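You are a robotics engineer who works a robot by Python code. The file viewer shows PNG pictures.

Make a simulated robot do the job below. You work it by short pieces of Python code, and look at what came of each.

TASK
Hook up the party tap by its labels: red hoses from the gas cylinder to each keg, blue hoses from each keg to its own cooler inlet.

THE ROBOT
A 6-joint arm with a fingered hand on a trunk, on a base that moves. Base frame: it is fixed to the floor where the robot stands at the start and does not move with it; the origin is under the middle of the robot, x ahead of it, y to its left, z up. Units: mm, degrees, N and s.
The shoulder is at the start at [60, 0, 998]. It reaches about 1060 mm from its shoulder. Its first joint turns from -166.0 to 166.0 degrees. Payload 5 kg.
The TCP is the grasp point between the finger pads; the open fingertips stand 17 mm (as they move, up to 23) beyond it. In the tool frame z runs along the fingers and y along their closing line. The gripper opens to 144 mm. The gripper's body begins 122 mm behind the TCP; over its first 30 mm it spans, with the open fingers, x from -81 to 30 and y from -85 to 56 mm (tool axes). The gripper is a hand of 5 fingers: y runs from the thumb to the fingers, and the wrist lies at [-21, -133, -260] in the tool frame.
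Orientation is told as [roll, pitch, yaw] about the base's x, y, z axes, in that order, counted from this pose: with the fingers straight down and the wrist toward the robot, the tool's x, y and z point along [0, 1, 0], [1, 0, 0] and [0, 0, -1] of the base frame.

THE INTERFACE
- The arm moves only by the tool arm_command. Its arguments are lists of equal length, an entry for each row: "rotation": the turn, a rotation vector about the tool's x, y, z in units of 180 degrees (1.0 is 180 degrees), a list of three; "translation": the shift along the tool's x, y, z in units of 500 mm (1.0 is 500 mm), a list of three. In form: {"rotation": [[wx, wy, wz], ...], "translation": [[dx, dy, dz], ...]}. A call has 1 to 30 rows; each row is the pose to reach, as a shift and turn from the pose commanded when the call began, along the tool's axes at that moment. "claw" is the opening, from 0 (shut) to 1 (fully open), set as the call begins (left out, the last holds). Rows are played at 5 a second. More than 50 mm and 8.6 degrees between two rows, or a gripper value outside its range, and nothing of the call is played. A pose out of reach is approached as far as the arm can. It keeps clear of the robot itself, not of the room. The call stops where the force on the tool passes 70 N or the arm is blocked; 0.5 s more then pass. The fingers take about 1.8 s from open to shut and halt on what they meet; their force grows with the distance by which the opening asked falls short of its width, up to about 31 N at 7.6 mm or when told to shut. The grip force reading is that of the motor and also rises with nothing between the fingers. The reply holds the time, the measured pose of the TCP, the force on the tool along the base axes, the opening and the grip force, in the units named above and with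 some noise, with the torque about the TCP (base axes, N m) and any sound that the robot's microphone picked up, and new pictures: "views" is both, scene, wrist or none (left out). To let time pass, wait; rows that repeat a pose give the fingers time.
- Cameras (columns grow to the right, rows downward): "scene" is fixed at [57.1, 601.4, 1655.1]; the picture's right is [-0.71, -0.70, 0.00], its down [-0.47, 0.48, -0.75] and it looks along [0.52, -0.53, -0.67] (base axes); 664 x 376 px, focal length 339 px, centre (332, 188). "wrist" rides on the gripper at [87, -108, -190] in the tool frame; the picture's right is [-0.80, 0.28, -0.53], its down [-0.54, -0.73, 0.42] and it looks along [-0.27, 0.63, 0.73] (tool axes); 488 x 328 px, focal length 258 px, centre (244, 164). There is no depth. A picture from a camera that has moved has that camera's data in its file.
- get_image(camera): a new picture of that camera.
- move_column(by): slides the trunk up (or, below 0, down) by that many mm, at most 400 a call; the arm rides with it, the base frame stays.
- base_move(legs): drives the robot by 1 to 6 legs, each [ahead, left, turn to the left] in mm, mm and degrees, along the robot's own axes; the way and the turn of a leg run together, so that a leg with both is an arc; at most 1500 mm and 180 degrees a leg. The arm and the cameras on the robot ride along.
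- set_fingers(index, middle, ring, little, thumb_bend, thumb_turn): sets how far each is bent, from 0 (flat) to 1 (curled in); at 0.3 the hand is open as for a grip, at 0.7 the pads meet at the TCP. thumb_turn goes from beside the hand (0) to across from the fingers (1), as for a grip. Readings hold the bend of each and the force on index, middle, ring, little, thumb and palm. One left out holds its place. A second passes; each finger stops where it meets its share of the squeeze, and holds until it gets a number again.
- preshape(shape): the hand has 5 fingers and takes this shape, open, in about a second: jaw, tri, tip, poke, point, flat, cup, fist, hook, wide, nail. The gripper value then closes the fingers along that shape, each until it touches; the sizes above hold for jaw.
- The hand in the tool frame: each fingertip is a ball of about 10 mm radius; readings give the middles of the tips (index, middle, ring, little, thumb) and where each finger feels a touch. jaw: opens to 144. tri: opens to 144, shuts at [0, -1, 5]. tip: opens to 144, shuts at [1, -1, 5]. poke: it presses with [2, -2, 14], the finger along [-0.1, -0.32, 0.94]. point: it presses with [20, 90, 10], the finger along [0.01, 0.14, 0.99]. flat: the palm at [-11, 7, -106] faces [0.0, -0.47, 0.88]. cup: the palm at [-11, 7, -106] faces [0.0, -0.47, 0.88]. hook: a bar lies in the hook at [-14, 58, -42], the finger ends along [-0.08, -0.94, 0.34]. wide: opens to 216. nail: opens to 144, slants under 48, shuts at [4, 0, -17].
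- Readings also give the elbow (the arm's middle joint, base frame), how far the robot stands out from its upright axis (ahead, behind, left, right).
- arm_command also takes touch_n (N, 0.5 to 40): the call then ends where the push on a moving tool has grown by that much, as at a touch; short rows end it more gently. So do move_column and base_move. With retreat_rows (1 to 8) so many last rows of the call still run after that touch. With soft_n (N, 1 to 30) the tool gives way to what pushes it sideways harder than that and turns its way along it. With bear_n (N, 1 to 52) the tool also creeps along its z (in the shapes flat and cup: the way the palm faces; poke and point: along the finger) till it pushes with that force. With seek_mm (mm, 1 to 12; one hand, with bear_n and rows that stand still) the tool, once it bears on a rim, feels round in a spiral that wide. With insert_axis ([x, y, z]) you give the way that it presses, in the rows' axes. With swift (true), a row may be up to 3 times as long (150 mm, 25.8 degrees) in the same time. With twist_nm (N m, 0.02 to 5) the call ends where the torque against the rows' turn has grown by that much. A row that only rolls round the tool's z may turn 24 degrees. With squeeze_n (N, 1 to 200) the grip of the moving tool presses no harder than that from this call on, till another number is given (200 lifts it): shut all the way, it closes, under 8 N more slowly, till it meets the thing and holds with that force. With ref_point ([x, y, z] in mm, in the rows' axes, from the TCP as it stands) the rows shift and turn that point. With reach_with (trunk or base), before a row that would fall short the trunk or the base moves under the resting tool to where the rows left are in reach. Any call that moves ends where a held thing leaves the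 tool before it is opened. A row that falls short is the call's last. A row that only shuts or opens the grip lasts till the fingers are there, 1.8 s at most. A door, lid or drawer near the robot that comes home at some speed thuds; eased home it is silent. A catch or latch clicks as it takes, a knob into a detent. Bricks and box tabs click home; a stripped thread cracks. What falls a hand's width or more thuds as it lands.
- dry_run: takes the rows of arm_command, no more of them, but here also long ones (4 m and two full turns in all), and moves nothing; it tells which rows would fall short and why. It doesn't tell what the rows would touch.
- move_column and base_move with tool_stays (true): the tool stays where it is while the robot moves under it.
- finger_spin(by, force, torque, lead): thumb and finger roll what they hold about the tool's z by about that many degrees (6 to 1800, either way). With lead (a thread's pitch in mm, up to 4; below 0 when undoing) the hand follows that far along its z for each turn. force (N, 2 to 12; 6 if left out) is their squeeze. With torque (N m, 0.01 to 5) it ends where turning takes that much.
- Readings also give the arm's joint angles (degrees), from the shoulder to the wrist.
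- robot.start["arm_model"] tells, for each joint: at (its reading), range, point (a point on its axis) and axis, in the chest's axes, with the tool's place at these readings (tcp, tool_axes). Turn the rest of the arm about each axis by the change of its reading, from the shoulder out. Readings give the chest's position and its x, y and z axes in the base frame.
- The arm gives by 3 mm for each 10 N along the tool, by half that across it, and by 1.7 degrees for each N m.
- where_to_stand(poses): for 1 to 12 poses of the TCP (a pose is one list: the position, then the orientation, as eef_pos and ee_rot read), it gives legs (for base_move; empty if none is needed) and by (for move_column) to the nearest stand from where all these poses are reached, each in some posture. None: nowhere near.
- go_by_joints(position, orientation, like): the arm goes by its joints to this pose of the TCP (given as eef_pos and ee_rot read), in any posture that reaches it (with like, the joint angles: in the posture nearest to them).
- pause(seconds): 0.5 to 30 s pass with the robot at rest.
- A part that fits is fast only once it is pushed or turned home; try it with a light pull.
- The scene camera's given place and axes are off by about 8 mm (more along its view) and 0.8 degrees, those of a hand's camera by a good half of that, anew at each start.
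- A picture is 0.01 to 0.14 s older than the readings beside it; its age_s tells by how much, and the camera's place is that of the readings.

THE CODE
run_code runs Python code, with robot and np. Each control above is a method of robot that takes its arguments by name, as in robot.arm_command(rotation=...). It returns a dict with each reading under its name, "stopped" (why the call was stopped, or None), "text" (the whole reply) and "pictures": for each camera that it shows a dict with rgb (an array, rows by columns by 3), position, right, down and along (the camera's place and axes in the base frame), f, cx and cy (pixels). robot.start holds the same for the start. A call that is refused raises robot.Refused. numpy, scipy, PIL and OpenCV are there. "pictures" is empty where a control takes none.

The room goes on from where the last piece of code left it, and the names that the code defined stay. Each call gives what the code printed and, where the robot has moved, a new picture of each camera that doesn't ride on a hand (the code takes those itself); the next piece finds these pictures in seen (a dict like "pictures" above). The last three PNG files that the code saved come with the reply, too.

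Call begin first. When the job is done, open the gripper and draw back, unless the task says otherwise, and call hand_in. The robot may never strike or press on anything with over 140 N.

Request:
begin()

```text
The code runs in /workdir/runs/start0.
clock: 0.0
eef_pos: [324.1, -384.8, 1202.1]
ee_rot: [0.0, 0.0, 0.0]
force: [-0.4, -0.4, 0.5]
ft_torque: [0.0, 0.02, -0.01]
opening: 143.9
gripper_force: 0.1
shape: jaw
bend: [0.3, 0.3, 0.3, 0.3, 0.3, 0.97]
finger forces: [0.1, 0.1, 0.0, 0.0, 0.0, 0.1]
fingertips: [[8.7, 82.0, 5.0], [-15.5, 81.5, 6.4], [-39.1, 83.1, 0.0], [-61.7, 80.0, -25.9], [-0.5, -82.6, 2.4]]
joint angles: [72.1, -1.7, 0.0, 81.6, 1.3, 106.1, -103.2]
elbow: [67.3, -26.0, 1352.0]
trunk travel left (down, up): [-407.0, 183.0]
robot x, y, heading: [-2.9, -1.0, 0.3]
stands out: [432.0, 319.0, 319.0, 473.0]
chest position: [0.1, -0.5, 997.3]
chest axes: [[1.0, 0.0, -0.0001], [0.0, 1.0, 0.0005], [0.0001, -0.0005, 1.0]]
at 0 s; pictures: scene
```

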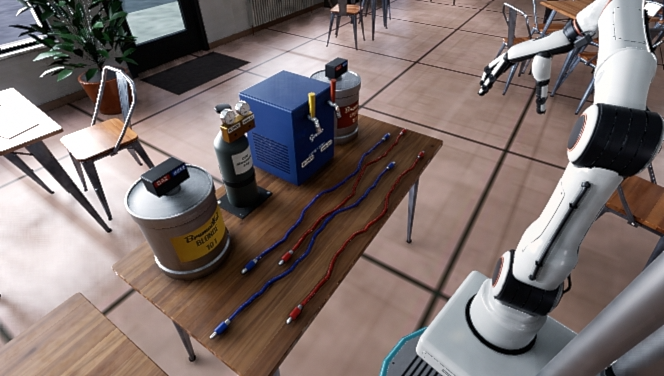

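```python
from PIL import Image
import cv2, json
print({k:v for k,v in robot.start.items() if k not in ('pictures','text')})
for k,p in robot.start['pictures'].items():
    print(k,{a:b for a,b in p.items() if a!='rgb'})
r=robot.get_image(camera='scene')
p=r['pictures']['scene']
im=Image.fromarray(p['rgb']).crop((90,50,450,376)).resize((1440,1304),Image.LANCZOS); im.save('a.png')
r=robot.get_image(camera='wrist')
p=r['pictures']['wrist']
print({a:b for a,b in p.items() if a!='rgb'})
Image.fromarray(p['rgb']).resize((976,656),Image.LANCZOS).save('b.png')
```

```text
{'stopped': None, 'clock': 0.0, 'eef_pos': [324.1, -384.8, 1202.1], 'ee_rot': [0.0, 0.0, 0.0], 'force': [-0.4, -0.4, 0.5], 'ft_torque': [0.0, 0.02, -0.01], 'opening': 143.9, 'gripper_force': 0.1, 'shape': 'jaw', 'bend': [0.3, 0.3, 0.3, 0.3, 0.3, 0.97], 'finger forces': [0.1, 0.1, 0.0, 0.0, 0.0, 0.1], 'fingertips': [[8.7, 82.0, 5.0], [-15.5, 81.5, 6.4], [-39.1, 83.1, 0.0], [-61.7, 80.0, -25.9], [-0.5, -82.6, 2.4]], 'joint angles': [72.1, -1.7, 0.0, 81.6, 1.3, 106.1, -103.2], 'elbow': [67.3, -26.0, 1352.0], 'trunk travel left (down, up)': [-407.0, 183.0], 'robot x, y, heading': [-2.9, -1.0, 0.3], 'stands out': [432.0, 319.0, 319.0, 473.0], 'chest position': [0.1, -0.5, 997.3], 'chest axes': [[1.0, 0.0, -0.0001], [0.0, 1.0, 0.0005], [0.0001, -0.0005, 1.0]], 'arm_model': {'at': [72.06, -1.73, 0.0, 81.58, 1.32, 106.14, -103.25], 'range': [[-164.0, 164.0], [-84.0, 118.0], [0.0, 0.0], [2.0, 147.0], [-164.0, 164.0], [-164.0, 164.0], [-172.0, 172.0]], 'point': [[60.0, 0.4, -171.4], [59.9, 0.5, 0.2], [58.9, 3.6, 106.3], [68.7, -26.3, 355.0], [106.4, -142.7, 416.7], [190.9, -403.9, 466.0], [233.0, -404.0, 410.1]], 'axis': [[0.0001, -0.0005, -1.0], [0.9514, 0.308, -0.0001], [0.0, 0.0, 0.0], [0.9514, 0.308, -0.0001], [0.3031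, -0.9364, 0.1767], [0.9742, -0.1984, 0.1079], [0.6018, -0.0005, -0.7986]], 'slides': [False, False, False, False, False, False, False], 'tcp': [324.2, -382.8, 205.8], 'tool_axes': [[0.0, 1.0, -0.0006], [1.0, 0.0, 0.0], [0.0, -0.0006, -1.0]]}}
scene {'position': array([  57.1,  601.4, 1655.1]), 'right': array([-0.7149, -0.6992,  0.    ]), 'down': array([-0.4659,  0.4764, -0.7456]), 'along': array([ 0.5213, -0.5331, -0.6664]), 'f': 338.9, 'cx': 332.0, 'cy': 188.0, 'age_s': 0.033}
wrist {'position': array([ 215.9, -296.3, 1392.2]), 'right': array([ 0.2837, -0.7961,  0.5346]), 'down': array([-0.7254, -0.5428, -0.4233]), 'along': array([ 0.6271, -0.2677, -0.7314]), 'f': 258.3, 'cx': 244.0, 'cy': 164.0, 'age_s': 0.036}
{'position': array([ 215.9, -296.3, 1392.2]), 'right': array([ 0.2837, -0.7961,  0.5346]), 'down': array([-0.7254, -0.5428, -0.4233]), 'along': array([ 0.6271, -0.2677, -0.7314]), 'f': 258.3, 'cx': 244.0, 'cy': 164.0, 'age_s': 0.036}
at 0 s; pictures: a.png, b.png
```

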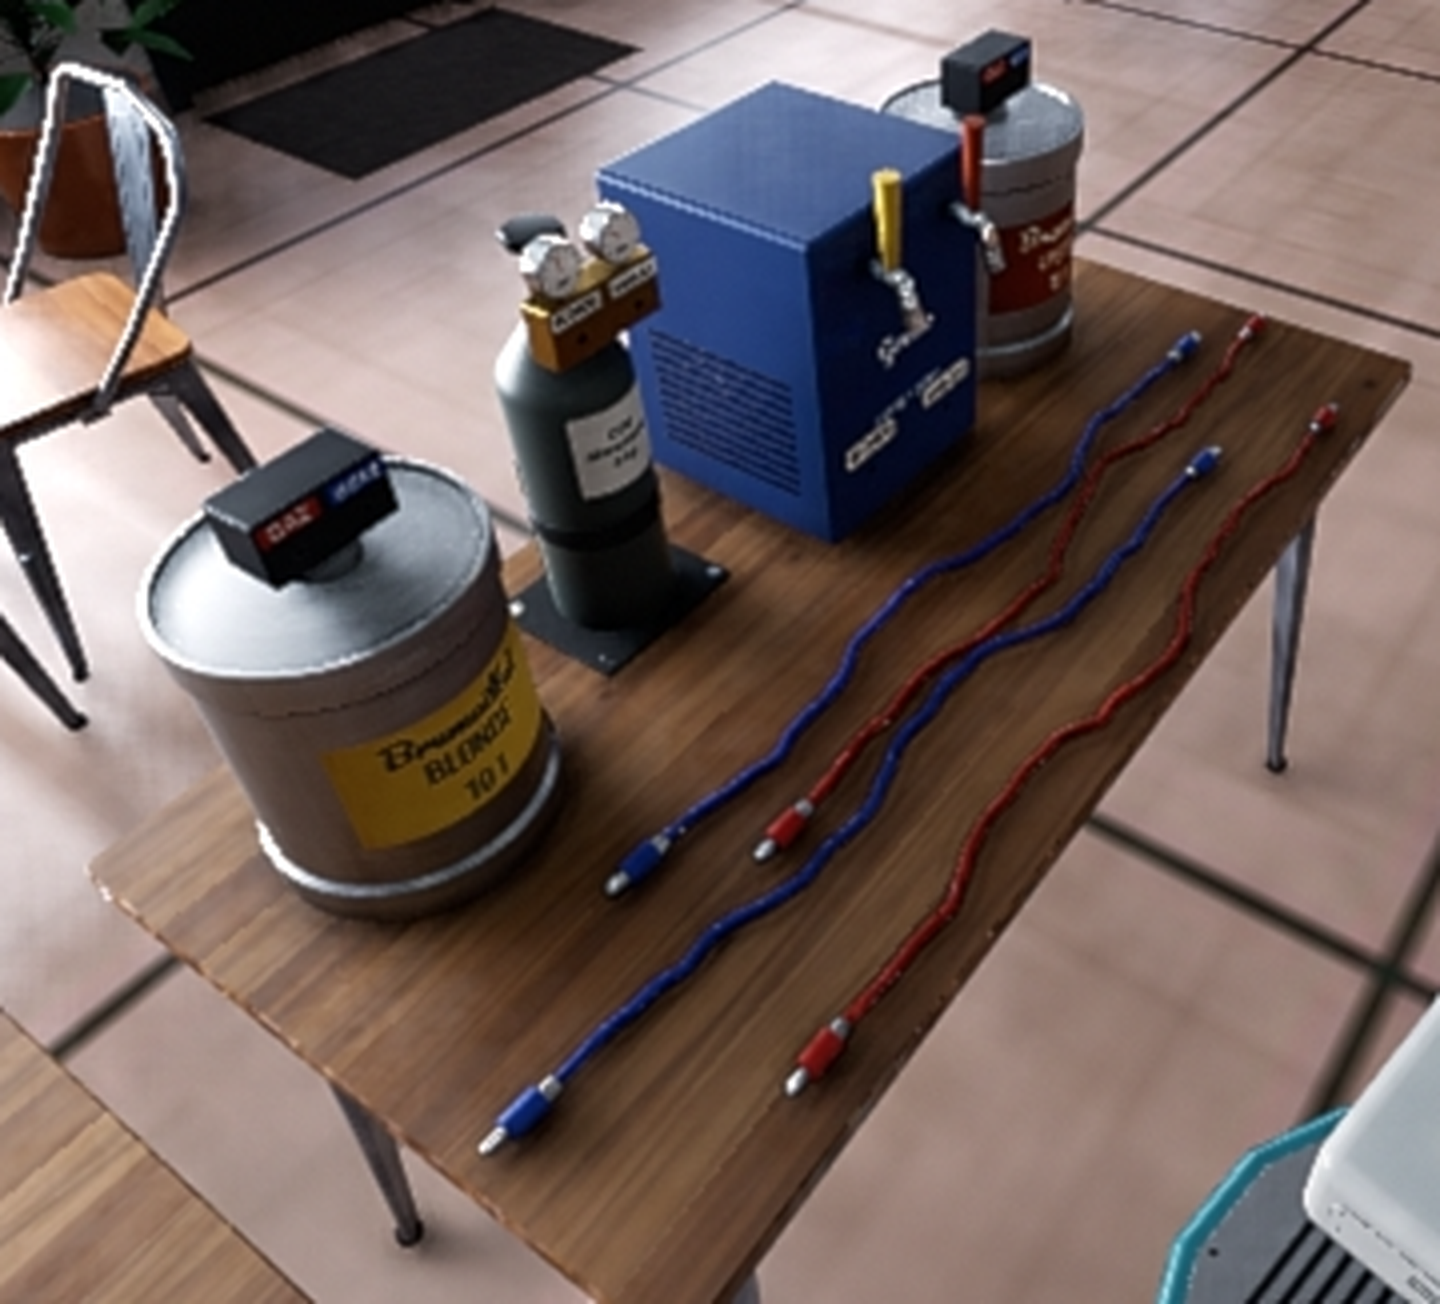

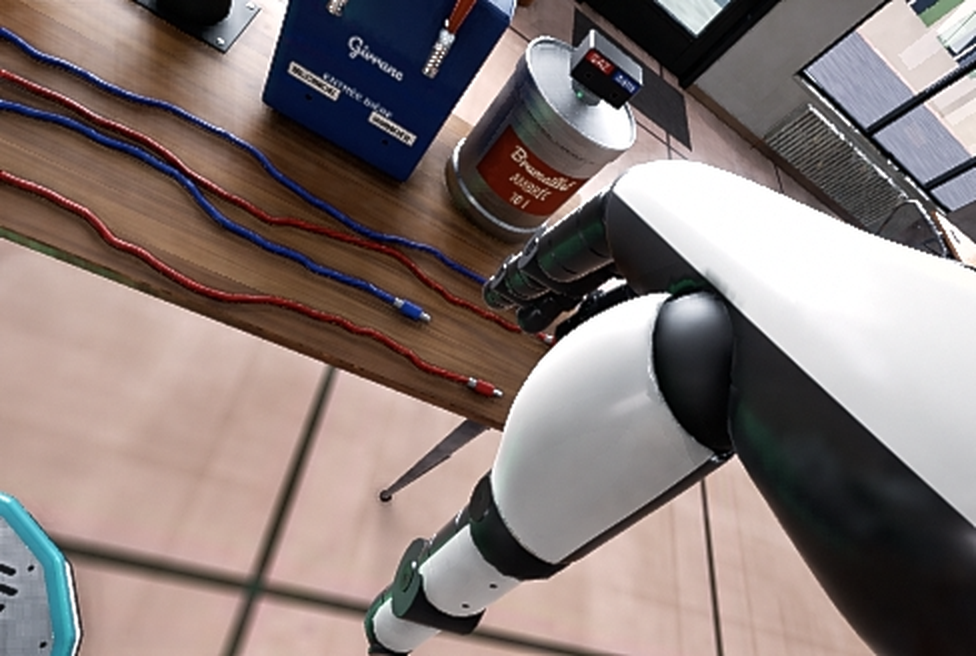

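```python
from scipy.spatial.transform import Rotation as Rot, Slerp
np.set_printoptions(precision=1,suppress=True,linewidth=160)
R0=np.array([[0,1,0],[1,0,0],[0,0,-1.]]).T
def rpy2R(e): return Rot.from_euler('xyz',e,degrees=True).as_matrix()@R0
def R2rpy(R): return Rot.from_matrix(R@R0.T).as_euler('xyz',degrees=True)
def ray(p,u,v):
    d=p['along']+p['right']*(u-p['cx'])/p['f']+p['down']*(v-p['cy'])/p['f']
    return np.array(p['position'],float),d/np.linalg.norm(d)
def proj(p,X):
    d=np.array(X,float)-p['position']; z=d@p['along']
    return np.array([p['cx']+p['f']*(d@p['right'])/z,p['cy']+p['f']*(d@p['down'])/z])
def tri(obs):
    A=np.zeros((3,3));b=np.zeros(3)
    for p,u,v in obs:
        o,d=ray(p,u,v);M=np.eye(3)-np.outer(d,d);A+=M;b+=M@o
    X=np.linalg.solve(A,b)
    return X,[np.round(proj(p,X)-[u,v],1).tolist() for p,u,v in obs]
def onz(p,u,v,z):
    o,d=ray(p,u,v);return o+d*(z-o[2])/d[2]
def onx(p,u,v,x):
    o,d=ray(p,u,v);return o+d*(x-o[0])/d[0]
S0=robot.start['pictures']['scene'];W0=robot.start['pictures']['wrist']
def sc(x,y): return (S0,90+x/4,50+y/4)
def w0(x,y): return (W0,x/2,y/2)
print('redA R plug',tri([sc(1325,418),w0(484,388)]))
print('blueB R plug',tri([sc(1205,461),w0(413,311)]))
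print('cooler corner L',tri([sc(835,543),w0(263,100)]))
print('cooler corner R',tri([sc(975,432),w0(403,183)]))
print('keg2 GAZ',tri([sc(992,74),w0(600,62)]))
print('plate',tri([sc(714,572),w0(250,6)]))
print('label1',tri([sc(870,448),w0(314,82)]))
print('label2',tri([sc(946,384),w0(392,128)]))
```

```text
redA R plug (array([ 636.8, -552.9,  765.5]), [[-1.1, -1.7], [-1.7, 2.4]])
blueB R plug (array([ 687.7, -401.2,  762.1]), [[-1.1, -1.8], [-1.8, 2.4]])
cooler corner L (array([875.1, -38.1, 758.1]), [[-0.9, -1.9], [-1.8, 2.1]])
cooler corner R (array([ 915.2, -280.6,  751. ]), [[-1.0, -2.5], [-2.4, 2.6]])
keg2 GAZ (array([1017.8, -416.6, 1085.7]), [[-0.1, -1.5], [-1.7, 1.4]])
plate (array([951.3,  65.2, 784. ]), [[-3.7, -10.7], [-10.0, 10.3]])
label1 (array([880.7, -97.3, 843. ]), [[-0.8, -2.0], [-1.9, 2.2]])
label2 (array([ 899. , -222.4,  848.8]), [[-0.7, -1.9], [-1.9, 2.1]])
at 0 s; pictures: none, as the robot has not moved
```

```python
from PIL import ImageDraw
def topdown(p,z,x0=400,x1=1250,y0=-750,y1=750,s=1.0,grid=100):
    ys=np.arange(y1,y0,-1/s);xs=np.arange(x1,x0,-1/s)
    Y,X=np.meshgrid(ys,xs)
    D=np.stack([X,Y,np.full_like(X,z)],-1)-p['position']
    zz=D@p['along']
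    u=p['cx']+p['f']*(D@p['right'])/zz;v=p['cy']+p['f']*(D@p['down'])/zz
    u[zz<=0]=-10
    im=Image.fromarray(cv2.remap(p['rgb'],(u-.5).astype('f4'),(v-.5).astype('f4'),cv2.INTER_CUBIC))
    d=ImageDraw.Draw(im)
    if grid:
        for x in np.arange(np.ceil(x0/grid)*grid,x1,grid):
            for y in np.arange(np.ceil(y0/grid)*grid,y1,grid):
                a,b=(y1-y)*s,(x1-x)*s
                d.line([a-4,b,a+4,b],fill=(0,255,0));d.line([a,b-4,a,b+4],fill=(0,255,0))
            d.text((2,(x1-x)*s-5),'%d'%x,fill=(255,255,0))
        for y in np.arange(np.ceil(y0/grid)*grid,y1,grid): d.text(((y1-y)*s-10,2),'%d'%y,fill=(255,255,0))
    return im
topdown(S0,758).save('a.png')
```

```text
at 0 s; pictures: a.png
```

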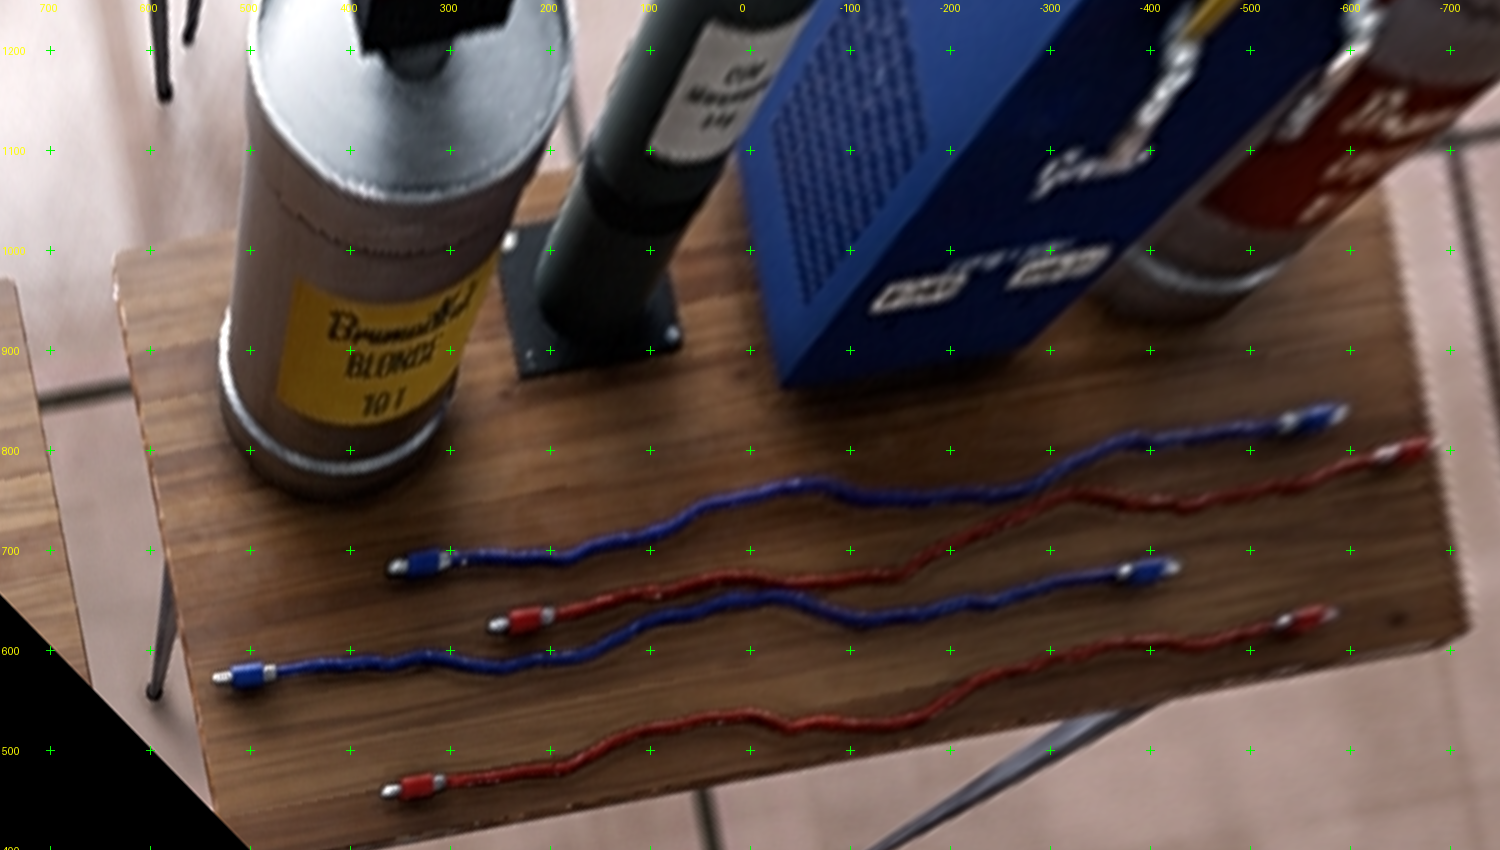

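```python
ST={}
def upd(r):
    ST['r']=r
    if 'eef_pos' in r:
        ST['p']=np.array(r['eef_pos'],float);ST['R']=rpy2R(r['ee_rot'])
    return r
upd(robot.start)
def brief(r,keys=('eef_pos','ee_rot','force','opening','finger forces','joint angles')):
    print('stopped:',r.get('stopped'),'|',' '.join('%s=%s'%(k,r.get(k)) for k in keys))
def save(p,name,s=2,box=None):
    im=Image.fromarray(p['rgb'])
    if box: im=im.crop(box)
    im=im.resize((int(im.width*s),int(im.height*s)),Image.LANCZOS);im.save(name);return im
def wr():
    r=robot.get_image(camera='wrist');return r['pictures']['wrist']
def scn():
    r=robot.get_image(camera='scene');return r['pictures']['scene']
ims=[]
for sh in ['tri','tip','nail']:
    r=upd(robot.preshape(shape=sh));print(sh,r['fingertips'],r['bend'],r['opening'])
    for c in [0.3,0.14]:
        r=upd(robot.arm_command(rotation=[[0,0,0]]*3,translation=[[0,0,0]]*3,claw=c))
        print(c,r['fingertips'],r['bend'],r['opening'])
    ims.append(wr()['rgb'])
print(r['text'])
Image.fromarray(np.hstack(ims)).save('a.png')
```

```text
tri [[13.0, 81.2, 5.0], [-13.0, 82.4, 5.9], [-36.8, -10.3, -76.1], [-52.2, -13.1, -80.9], [-0.5, -82.6, 2.4]] [0.3, 0.3, 0.94, 0.93, 0.31, 0.97] 143.7
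0.3 [[12.7, 30.6, 5.3], [-13.0, 32.2, 4.4], [-35.9, -10.0, -78.0], [-51.9, -11.2, -89.0], [0.0, -32.7, 4.7]] [0.58, 0.58, 0.95, 0.96, 0.58, 1.0] 42.4
0.14 [[11.9, 19.9, 5.2], [-13.0, 19.9, 6.0], [-35.9, -10.0, -78.0], [-51.8, -11.2, -87.2], [-0.2, -21.0, 3.9]] [0.65, 0.64, 0.95, 0.96, 0.65, 1.0] 18.9
tip [[0.2, 80.3, 3.7], [-12.3, -5.5, -65.4], [-35.9, -10.0, -78.0], [-51.8, -11.2, -87.2], [0.3, -81.8, 2.5]] [0.31, 0.92, 0.95, 0.96, 0.33, 0.98] 131.9
0.3 [[0.8, 30.9, 6.0], [-12.6, -4.9, -66.1], [-35.9, -10.0, -78.0], [-50.9, -11.6, -86.3], [-1.1, -32.5, 4.1]] [0.58, 0.93, 0.95, 0.96, 0.58, 1.0] 43.9
0.14 [[0.8, 20.3, 6.5], [-12.6, -4.9, -66.1], [-36.2, -9.8, -78.7], [-51.9, -11.8, -87.9], [-0.1, -20.1, 3.7]] [0.64, 0.93, 0.95, 0.96, 0.65, 1.0] 18.5
nail [[0.8, 80.8, 4.1], [-12.6, -4.9, -66.1], [-36.2, -9.8, -78.7], [-51.9, -11.8, -87.9], [-0.4, -81.6, 3.0]] [0.31, 0.93, 0.95, 0.96, 0.31, 0.97] 135.9
0.3 [[2.0, 32.0, -16.6], [-12.6, -4.9, -66.1], [-34.8, -10.1, -78.5], [-51.9, -11.8, -87.9], [2.0, -33.6, -16.9]] [0.69, 0.93, 0.95, 0.96, 0.48, 1.0] 41.8
0.14 [[4.1, 20.4, -16.7], [-12.0, -6.1, -66.8], [-34.8, -10.1, -78.5], [-51.9, -11.8, -87.9], [3.5, -21.6, -18.2]] [0.72, 0.93, 0.95, 0.96, 0.49, 1.0] 19.2
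clock: 15.6
eef_pos: [324.1, -384.8, 1202.1]
ee_rot: [0.0, 0.0, 0.0]
force: [-0.3, -0.3, 0.4]
mean force: [0.05, 0.06, -0.19]
ft_torque: [-0.02, 0.0, 0.05]
opening: 19.2
gripper_force: 0.0
shape: nail
bend: [0.72, 0.93, 0.95, 0.96, 0.49, 1.0]
finger forces: [0.0, 0.0, 0.0, 0.1, 0.0, 0.0]
fingertips: [[4.1, 20.4, -16.7], [-12.0, -6.1, -66.8], [-34.8, -10.1, -78.5], [-51.9, -11.8, -87.9], [3.5, -21.6, -18.2]]
joint angles: [72.1, -1.7, 0.0, 81.6, 1.3, 106.1, -103.2]
elbow: [67.3, -26.0, 1352.0]
joints allow a turn about the tool's z of: [160.0, -40.0]
trunk travel left (down, up): [-407.0, 183.0]
robot x, y, heading: [-2.9, -1.0, 0.3]
stands out: [405.0, 319.0, 319.0, 473.0]
chest position: [0.0, -0.5, 997.3]
chest axes: [[1.0, 0.0, 0.0], [0.0, 1.0, 0.0005], [0.0, -0.0005, 1.0]]
at 16 s; pictures: scene, a.png
```

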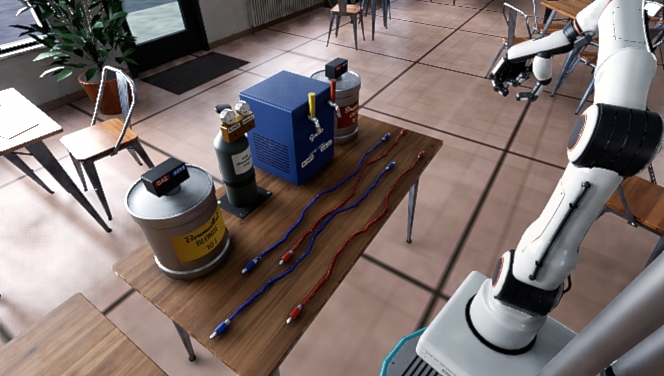

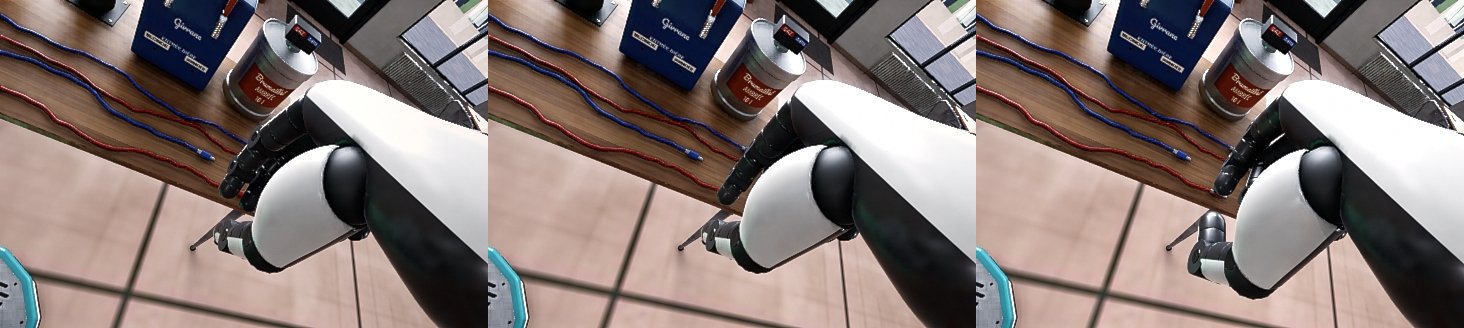

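```python
from scipy.optimize import least_squares
AM=robot.start['arm_model']
q0=np.array(AM['at']);PT=np.array(AM['point']);AX=np.array(AM['axis']);RG=np.array(AM['range'])
TCP0=np.array(AM['tcp']);RT0=np.array(AM['tool_axes']).T
IDX=[0,1,3,4,5,6]
def fk(q,chest=None):
    R=np.eye(3);t=np.zeros(3);pts=[]
    for i in range(7):
        pts.append(R@PT[i]+t)
        if i==2: continue
        Ri=Rot.from_rotvec(AX[i]/np.linalg.norm(AX[i])*np.radians(q[i]-q0[i])).as_matrix()
        t=t+R@(PT[i]-Ri@PT[i]);R=R@Ri
    if chest is None: chest=cur_chest()
    cp,cR=chest
    return cR@(R@TCP0+t)+cp,cR@R@RT0,[cR@x+cp for x in pts]
def cur_chest():
    r=ST['r'];return np.array(r['chest position']),np.array(r['chest axes']).T
def ik(p,R,qi=None,chest=None):
    if qi is None: qi=np.array(ST['r']['joint angles'])
    if chest is None: chest=cur_chest()
    def full(x):
        q=np.zeros(7);q[IDX]=x;return q
    def f(x):
        a,B,_=fk(full(x),chest)
        return np.r_[a-p,200*Rot.from_matrix(B@R.T).as_rotvec()]
    lo,hi=RG[IDX,0],RG[IDX,1]
    s=least_squares(f,np.clip(np.array(qi)[IDX],lo+.1,hi-.1),bounds=(lo,hi),max_nfev=60)
    return full(s.x),np.linalg.norm(s.fun)
print(fk(ST['r']['joint angles'])[:2])
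CAMP=np.array([87,-108,-190.])
CAMR=ST['R'].T@np.array([W0['right'],W0['down'],W0['along']]).T
print(np.round(CAMR*1000), ST['R'].T@(W0['position']-ST['p']))
def rows_to(wps,step=40,astep=7,p0=None,R0_=None):
    p0=ST['p'] if p0 is None else p0;Rs=ST['R'] if R0_ is None else R0_
    out=[];pa,Ra=p0,Rs
    for pb,Rb in wps:
        pb=np.array(pb,float)
        rv=Rot.from_matrix(Ra.T@Rb).as_rotvec()
        n=max(1,int(np.ceil(max(np.linalg.norm(pb-pa)/step,np.degrees(np.linalg.norm(rv))/astep))))
        for k in range(1,n+1):
            out.append((pa+(pb-pa)*k/n,Ra@Rot.from_rotvec(rv*k/n).as_matrix()))
        pa,Ra=pb,Rb
    return out
def enc(poses,p0,Rs):
    return dict(rotation=[(Rot.from_matrix(Rs.T@R).as_rotvec()/np.pi).tolist() for p,R in poses],
                translation=[(Rs.T@(p-p0)/500).tolist() for p,R in poses])
def go(wps,step=40,astep=7,hold=1,**kw):
    poses=rows_to(wps,step,astep)
    poses+= [poses[-1]]*hold
    while poses:
        ch=[];
        while poses and len(ch)<30 and (not ch or Rot.from_matrix(ST['R'].T@poses[0][1]).magnitude()<2.8): ch.append(poses.pop(0))
        r=upd(robot.arm_command(**enc(ch,ST['p'],ST['R']),**kw))
        if r['stopped']: break
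    return r
def dry(wps):
    r=robot.dry_run(**enc(wps,ST['p'],ST['R']));return r['text']
def track(wps,chest=None,qi=None,verbose=True):
    q=np.array(ST['r']['joint angles']) if qi is None else qi;worst=0;jump=0
    for p,R in rows_to(wps,50,10):
        qn,e=ik(p,R,q,chest);worst=max(worst,e);jump=max(jump,np.abs(qn-q).max());q=qn
    if verbose: print('end q',q,'worst err %.1f jump %.0f'%(worst,jump))
    return q,worst
TH=np.radians(10);N=np.array([np.cos(TH),np.sin(TH),0]);L=np.array([-np.sin(TH),np.cos(TH),0]);U=np.array([0,0,1.])
for pos,e in [((640,-200,930),(0,-25,10)),((640,-100,930),(0,-25,10)),((680,50,1100),(0,-25,10))]:
    track([(np.array(pos),rpy2R(e))])
```

```text
(array([ 323.8, -383.8, 1202.5]), array([[ 0.,  1., -0.],
       [ 1., -0.,  0.],
       [ 0., -0., -1.]]))
[[-796. -543. -268.]
 [ 284. -725.  627.]
 [-535.  423.  731.]] [  88.5 -108.2 -190.1]
end q [  36.2   10.     0.   119.4   80.1   46.1 -130.9] worst err 0.0 jump 11
end q [  24.3    2.7    0.   128.3   94.8   35.8 -133.1] worst err 0.0 jump 15
end q [  1.6  -7.7   0.  113.5  34.6  18.8 -48.4] worst err 0.0 jump 8
at 16 s; pictures: none, as the robot has not moved
```

```python
def campose(p,R):
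    C=R@CAMR
    return dict(position=p+R@CAMP,right=C[:,0],down=C[:,1],along=C[:,2],f=258.3,cx=244.,cy=164.)
for pos,e in [((720,-260,900),(0,-20,10)),((740,-230,880),(0,-20,20))]:
    c=campose(np.array(pos),rpy2R(e));print(c['position'],proj(c,(885,-97,820)),proj(c,(900,-222,820)))
    track([(np.array(pos),rpy2R(e))])
r=go([((600,-300,1050),rpy2R((0,-20,10))),((720,-260,900),rpy2R((0,-20,10)))]);brief(r)
V={}
V['c1']=wr();save(V['c1'],'a.png',3)
```

```text
[ 541.  -203.2 1041.6] [152.8 116. ] [220.  163.3]
end q [  35.1   26.4    0.    97.8   67.6   43.3 -115.9] worst err 0.0 jump 8
[ 553.8 -205.2 1021.6] [189.5 130.7] [252.3 184.4]
end q [  33.6   32.2    0.    91.8   62.    51.5 -120.3] worst err 0.0 jump 8
stopped: None | eef_pos=[719.9, -258.6, 899.7] ee_rot=[0.1, -19.8, 9.8] force=[0.0, 0.1, -0.6] opening=18.9 finger forces=[0.0, 0.1, 0.0, 0.0, 0.0, 0.0] joint angles=[34.9, 26.0, 0.0, 98.2, 67.5, 43.0, -115.4]
at 20 s; pictures: scene, a.png
```

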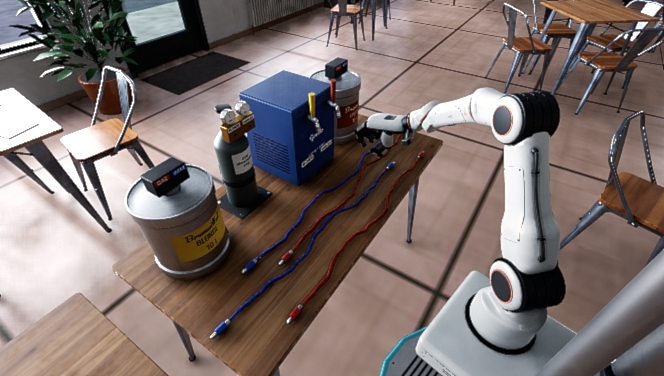

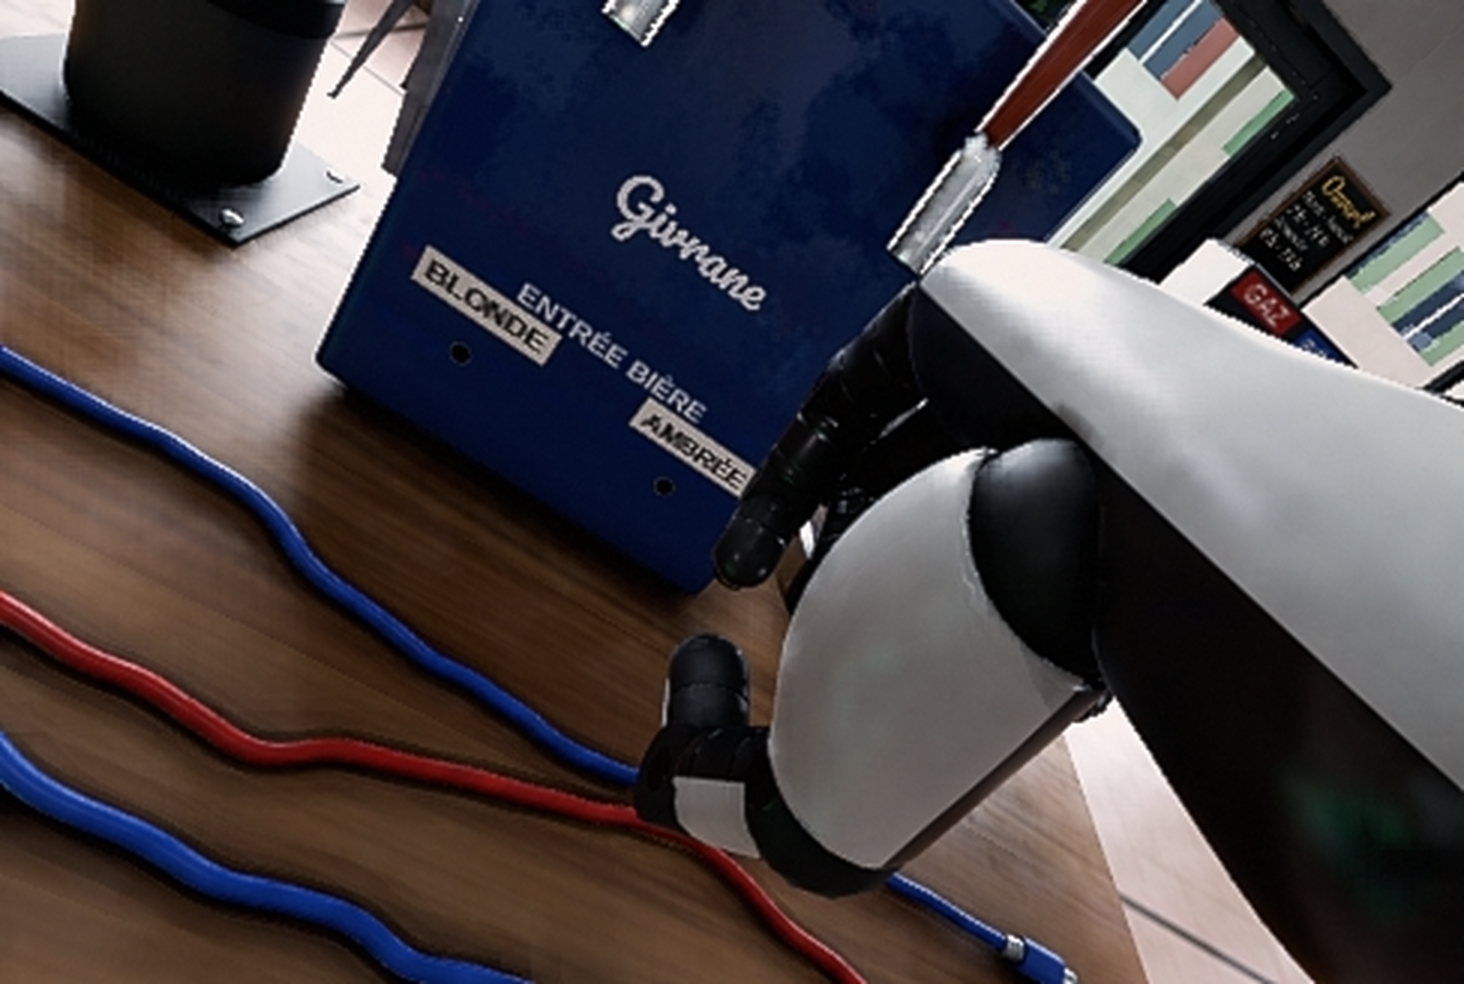

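```python
def shot(name):
    r=robot.get_image(camera='wrist');p=r['pictures']['wrist'];V[name]=p
    p['tp']=ST['p'].copy();p['tR']=ST['R'].copy()
    return p
print(robot.get_image(camera='wrist').keys())
cands=[((760,-230,850),(0,-25,35)),((740,-130,870),(0,-35,-10)),((740,-150,900),(20,-30,-35)),((760,-100,880),(-10,-20,60))]
q=None
for pos,e in cands:
    c=campose(np.array(pos),rpy2R(e));print(c['position'],proj(c,(885,-97,820)),proj(c,(900,-222,820)))
    q,_=track([(np.array(pos),rpy2R(e))])
```

```text
dict_keys(['stopped', 'text', 'taken', 'pictures'])
[ 564.1 -260.9  976.6] [214.8 140.3] [274.1 201.3]
end q [  35.9   45.4    0.    77.1   54.4   70.9 -133.1] worst err 0.0 jump 9
[560.7 -10.  963.7] [180.  169.8] [247.3 201.2]
end q [  17.2   20.3    0.   120.8  149.5   36.9 -172. ] worst err 19.3 jump 36
[ 587.7  -22.9 1026.4] [141.6 196.4] [221.2 194. ]
end q [  17.2   17.5    0.   121.9  164.    34.2 -163.4] worst err 15.8 jump 26
[ 577.1 -179.5 1004.7] [267.1 245.2] [313.2 349.7]
end q [  25.5   39.7    0.    79.4   44.8   75.5 -141.8] worst err 0.0 jump 7
at 20 s; pictures: none, as the robot has not moved
```

```python
seq=[('c2',(760,-230,850),(0,-25,35)),('c3',(770,-130,870),(0,-25,65)),('c4',(760,-150,900),(0,-5,0)),('c5',(760,-150,900),(20,-10,-40))]
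q=None
for n,pos,e in seq:
    c=campose(np.array(pos),rpy2R(e));print(c['position'],proj(c,(885,-97,820)),proj(c,(900,-222,820)))
track([(np.array(pos),rpy2R(e)) for n,pos,e in seq])
for n,pos,e in seq[:1]:
    r=go([(np.array(pos),rpy2R(e))],hold=2);brief(r);shot(n)
save(V['c2'],'a.png',3)
```

```text
[ 564.1 -260.9  976.6] [214.8 140.3] [274.1 201.3]
[ 615.8 -254.7  996.6] [276.  235.7] [333.  340.6]
[ 635.9  -63.  1079.9] [201.2 144.8] [272.5 184.2]
[ 661.6  -45.5 1086.4] [148.5 182.3] [231.4 163. ]
end q [ 13.8  19.7   0.  105.9 -49.    6.7  74.8] worst err 0.0 jump 54
stopped: None | eef_pos=[759.5, -229.4, 851.0] ee_rot=[-0.2, -25.0, 35.6] force=[-0.2, 0.6, 0.4] opening=18.9 finger forces=[0.0, 0.0, 0.1, 0.0, 0.1, 0.0] joint angles=[36.0, 45.4, 0.0, 76.9, 53.8, 71.4, -133.4]
at 21 s; pictures: scene, a.png
```

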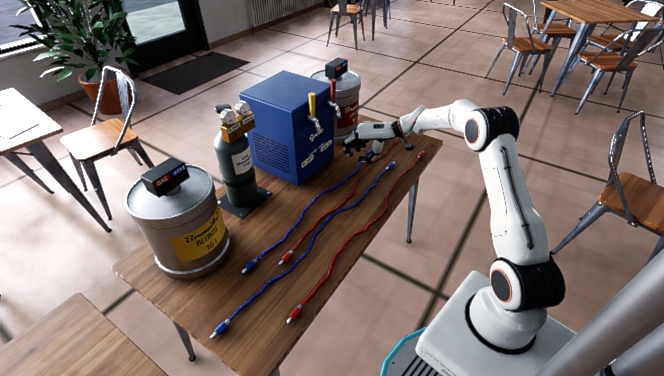

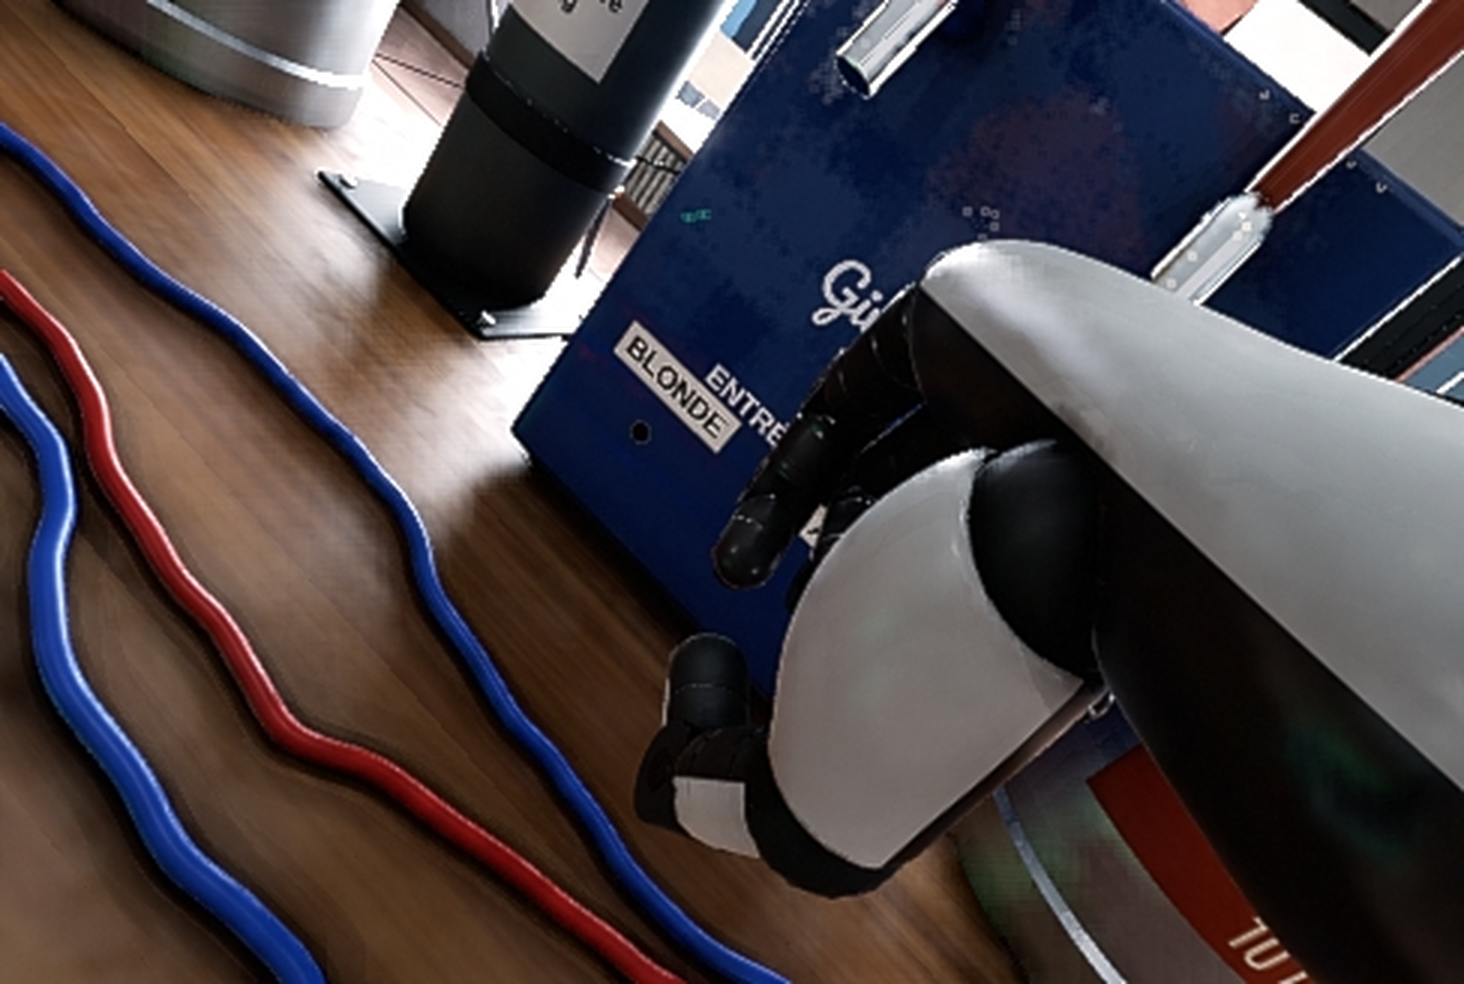

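```python
def o3(n,x,y,s=3): return (V[n],x/s,y/s)
print('holeB',tri([o3('c1',460,352),o3('c2',640,432)]))
print('spoutY',tri([o3('c1',625,28),o3('c2',853,75),sc(917,328)]))
print('redbase',tri([o3('c1',985,140),o3('c2',1262,200),sc(973,210)]))
print('cornerL',tri([o3('c1',318,358),o3('c2',514,430)]))
print('holeA',tri([o3('c1',664,486),w0(381,143)]))
print('ytop',onx(*sc(886,175),840),'ybase',onx(*sc(888,262),840))
print('reg holes',onx(*sc(583,340),890),onx(*sc(640,305),900))
```

```text
holeB (array([886.9, -96.2, 814.1]), [[-0.1, 0.1], [0.2, -0.0]])
spoutY (array([ 817.9, -111. ,  995.9]), [[-0.2, 1.9], [-0.9, -1.1], [-0.0, -0.4]])
redbase (array([ 864.6, -228.9, 1046.2]), [[3.2, 0.2], [-0.7, -0.7], [-0.4, 0.7]])
cornerL (array([885. , -34.4, 755.4]), [[-0.2, 0.1], [0.2, -0.0]])
holeA (array([ 902. , -220.9,  819.5]), [[-0.0, -0.4], [0.0, 0.2]])
ytop [ 840.  -101.6 1137.3] ybase [ 840.   -99.6 1056.7]
reg holes [ 890.   174.1 1080.7] [ 900.   113.8 1081.2]
at 21 s; pictures: none, as the robot has not moved
```

```python
seq=[('c3',(730,-120,870),(0,-25,65)),('c4',(710,-170,880),(0,-3,0))]
for n,pos,e in seq:
    c=campose(np.array(pos),rpy2R(e));print(c['position'],proj(c,(885,-97,820)),proj(c,(900,-222,820)))
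track([(np.array(pos),rpy2R(e)) for n,pos,e in seq])
for n,pos,e in seq:
    r=go([(np.array(pos),rpy2R(e))],hold=3);brief(r);shot(n)
save(V['c3'],'a.png',3);save(V['c4'],'b.png',3)
```

```text
[ 575.8 -244.7  996.6] [297.6 245.3] [356.9 346.2]
[ 592.2  -83.  1064.1] [210.3 104. ] [278.7 146.3]
end q [ 20.8  21.6   0.   99.6  26.4  28.2 -54.5] worst err 0.0 jump 24
stopped: None | eef_pos=[731.3, -121.0, 871.6] ee_rot=[-0.1, -25.0, 64.6] force=[0.1, 0.4, -0.9] opening=18.9 finger forces=[0.1, 0.1, 0.0, 0.0, 0.0, 0.0] joint angles=[29.8, 49.6, 0.0, 66.5, 33.0, 98.0, -145.2]
stopped: None | eef_pos=[709.1, -168.8, 877.7] ee_rot=[0.3, -3.0, 0.2] force=[-0.4, -1.3, -0.5] opening=18.9 finger forces=[0.1, 0.0, 0.1, 0.0, 0.1, 0.1] joint angles=[20.9, 21.6, 0.0, 99.8, 27.2, 28.4, -55.5]
at 25 s; pictures: scene, a.png, b.png
```

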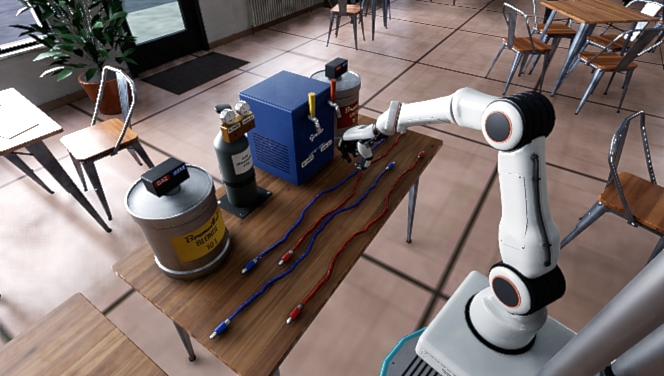

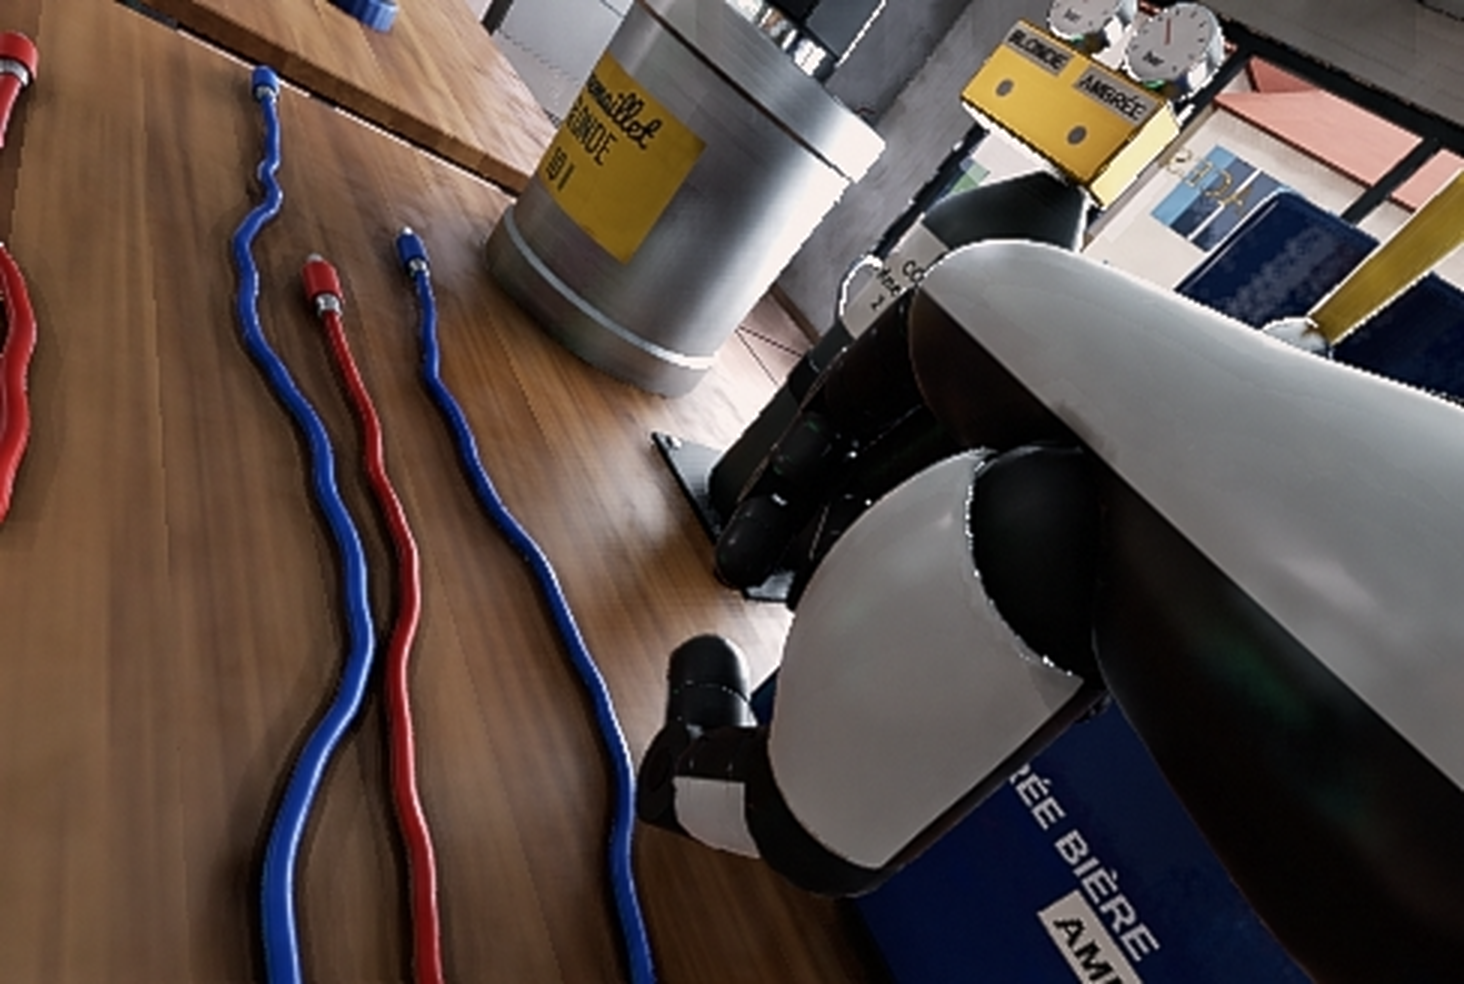

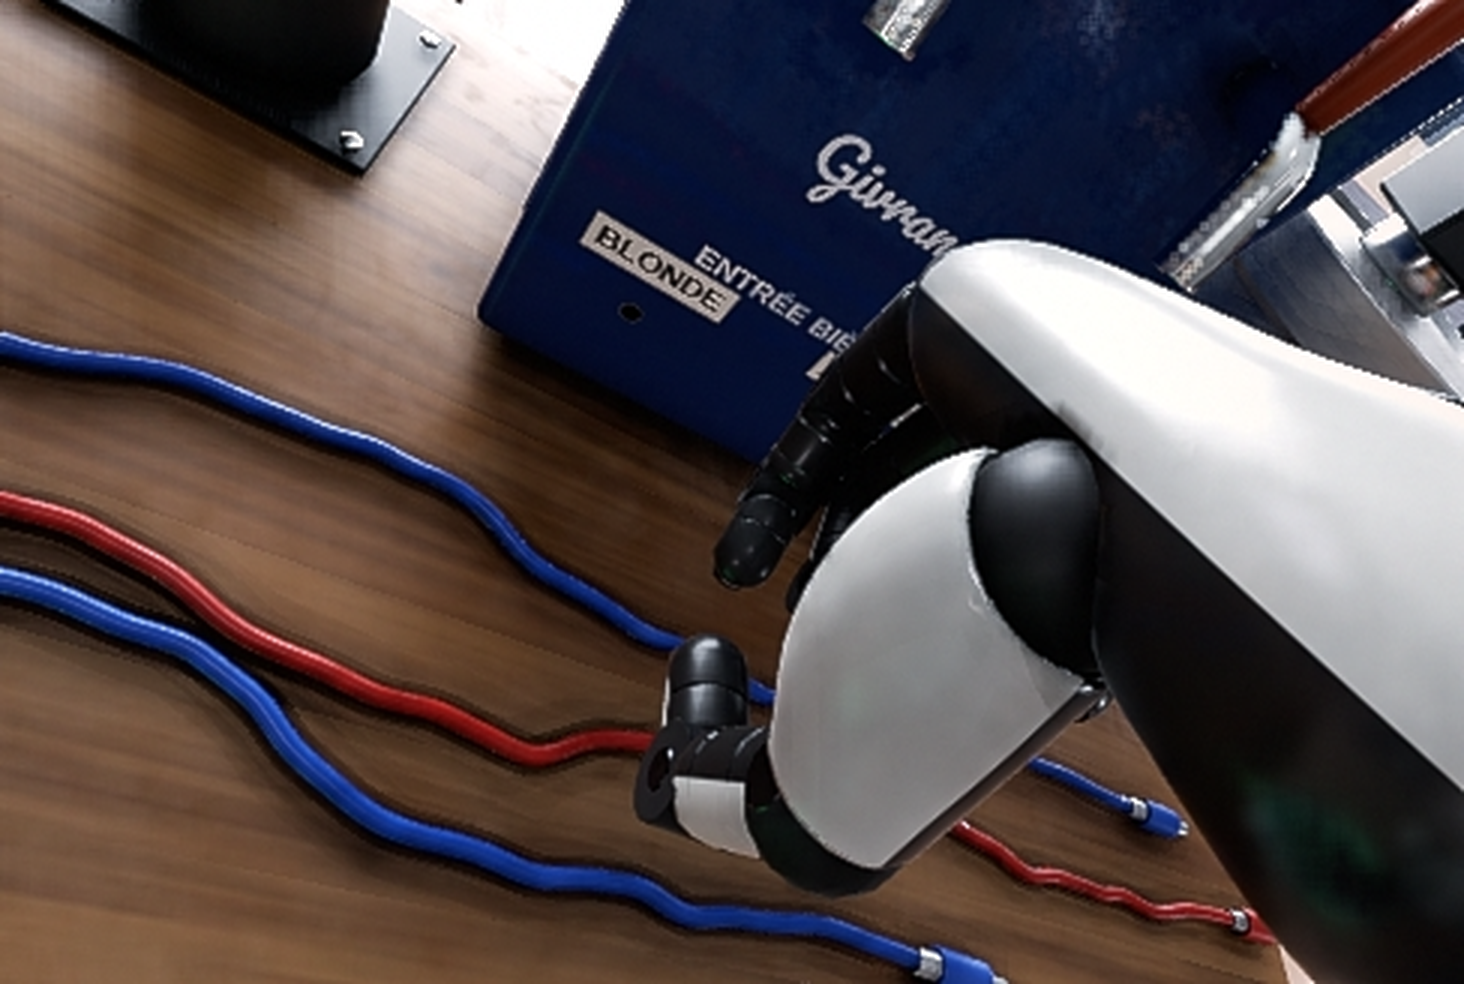

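```python
print('regB',tri([o3('c3',1004,88),sc(583,340)]))
print('regA',tri([o3('c3',1076,134),sc(640,305)]))
print('kegL',onz(*sc(300,548),1055),onz(*sc(362,510),1055))
seq=[('g0',(680,-100,1060),(0,-10,20)),('g1',(740,40,1090),(0,-15,30)),('g2',(740,150,1090),(0,-10,40)),('k1',(700,330,1100),(0,-10,45)),('k2',(700,400,1100),(0,-10,30))]
for n,pos,e in seq:
    c=campose(np.array(pos),rpy2R(e));print(n,c['position'],proj(c,(890,174,1080)),proj(c,(900,114,1080)),proj(c,(840,440,1055)))
q=None
for n,pos,e in seq: 
    q,_=ik(np.array(pos),rpy2R(e),q);print(n,q,_)
```

```text
regB (array([ 901.7,  167.9, 1073.4]), [[-0.4, 0.2], [0.0, -0.2]])
regA (array([ 911.4,  107.1, 1073.7]), [[-0.2, 0.1], [0.0, -0.1]])
kegL [ 847.6  429.8 1055. ] [ 855.   381.9 1055. ]
g0 [ 519.3  -65.9 1228.4] [187.8  -3.1] [218.9  26.3] [  27.8 -128. ]
g1 [ 563.6   38.6 1245.6] [234.8 107.5] [263.7 136.8] [101.4  -5. ]
g2 [ 577.3  127.1 1258.4] [301.6 173.9] [330.1 210.3] [181.2  45.4]
k1 [ 539.9  293.  1268.4] [391.6 304.9] [424.9 351.7] [258.6 145.7]
k2 [ 535.8  405.7 1268.4] [408.2 297.3] [438.4 329.7] [262.7 165.7]
g0 [ 21.4   7.7   0.   94.6  26.9  54.8 -76.5] 3.767481844633387e-13
g1 [  8.4  12.5   0.   86.7  30.1  52.3 -74.1] 2.290364829866814e-12
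g2 [ -2.1  18.    0.   77.2  19.9  58.9 -68.3] 3.1817897266602127e-13
k1 [-19.7  18.8   0.   74.7  12.   52.9 -50.7] 1.2749843925453436e-13
k2 [-30.5  21.5   0.   71.  -12.9  47.1 -11.5] 8.328077078693126e-12
at 25 s; pictures: none, as the robot has not moved
```

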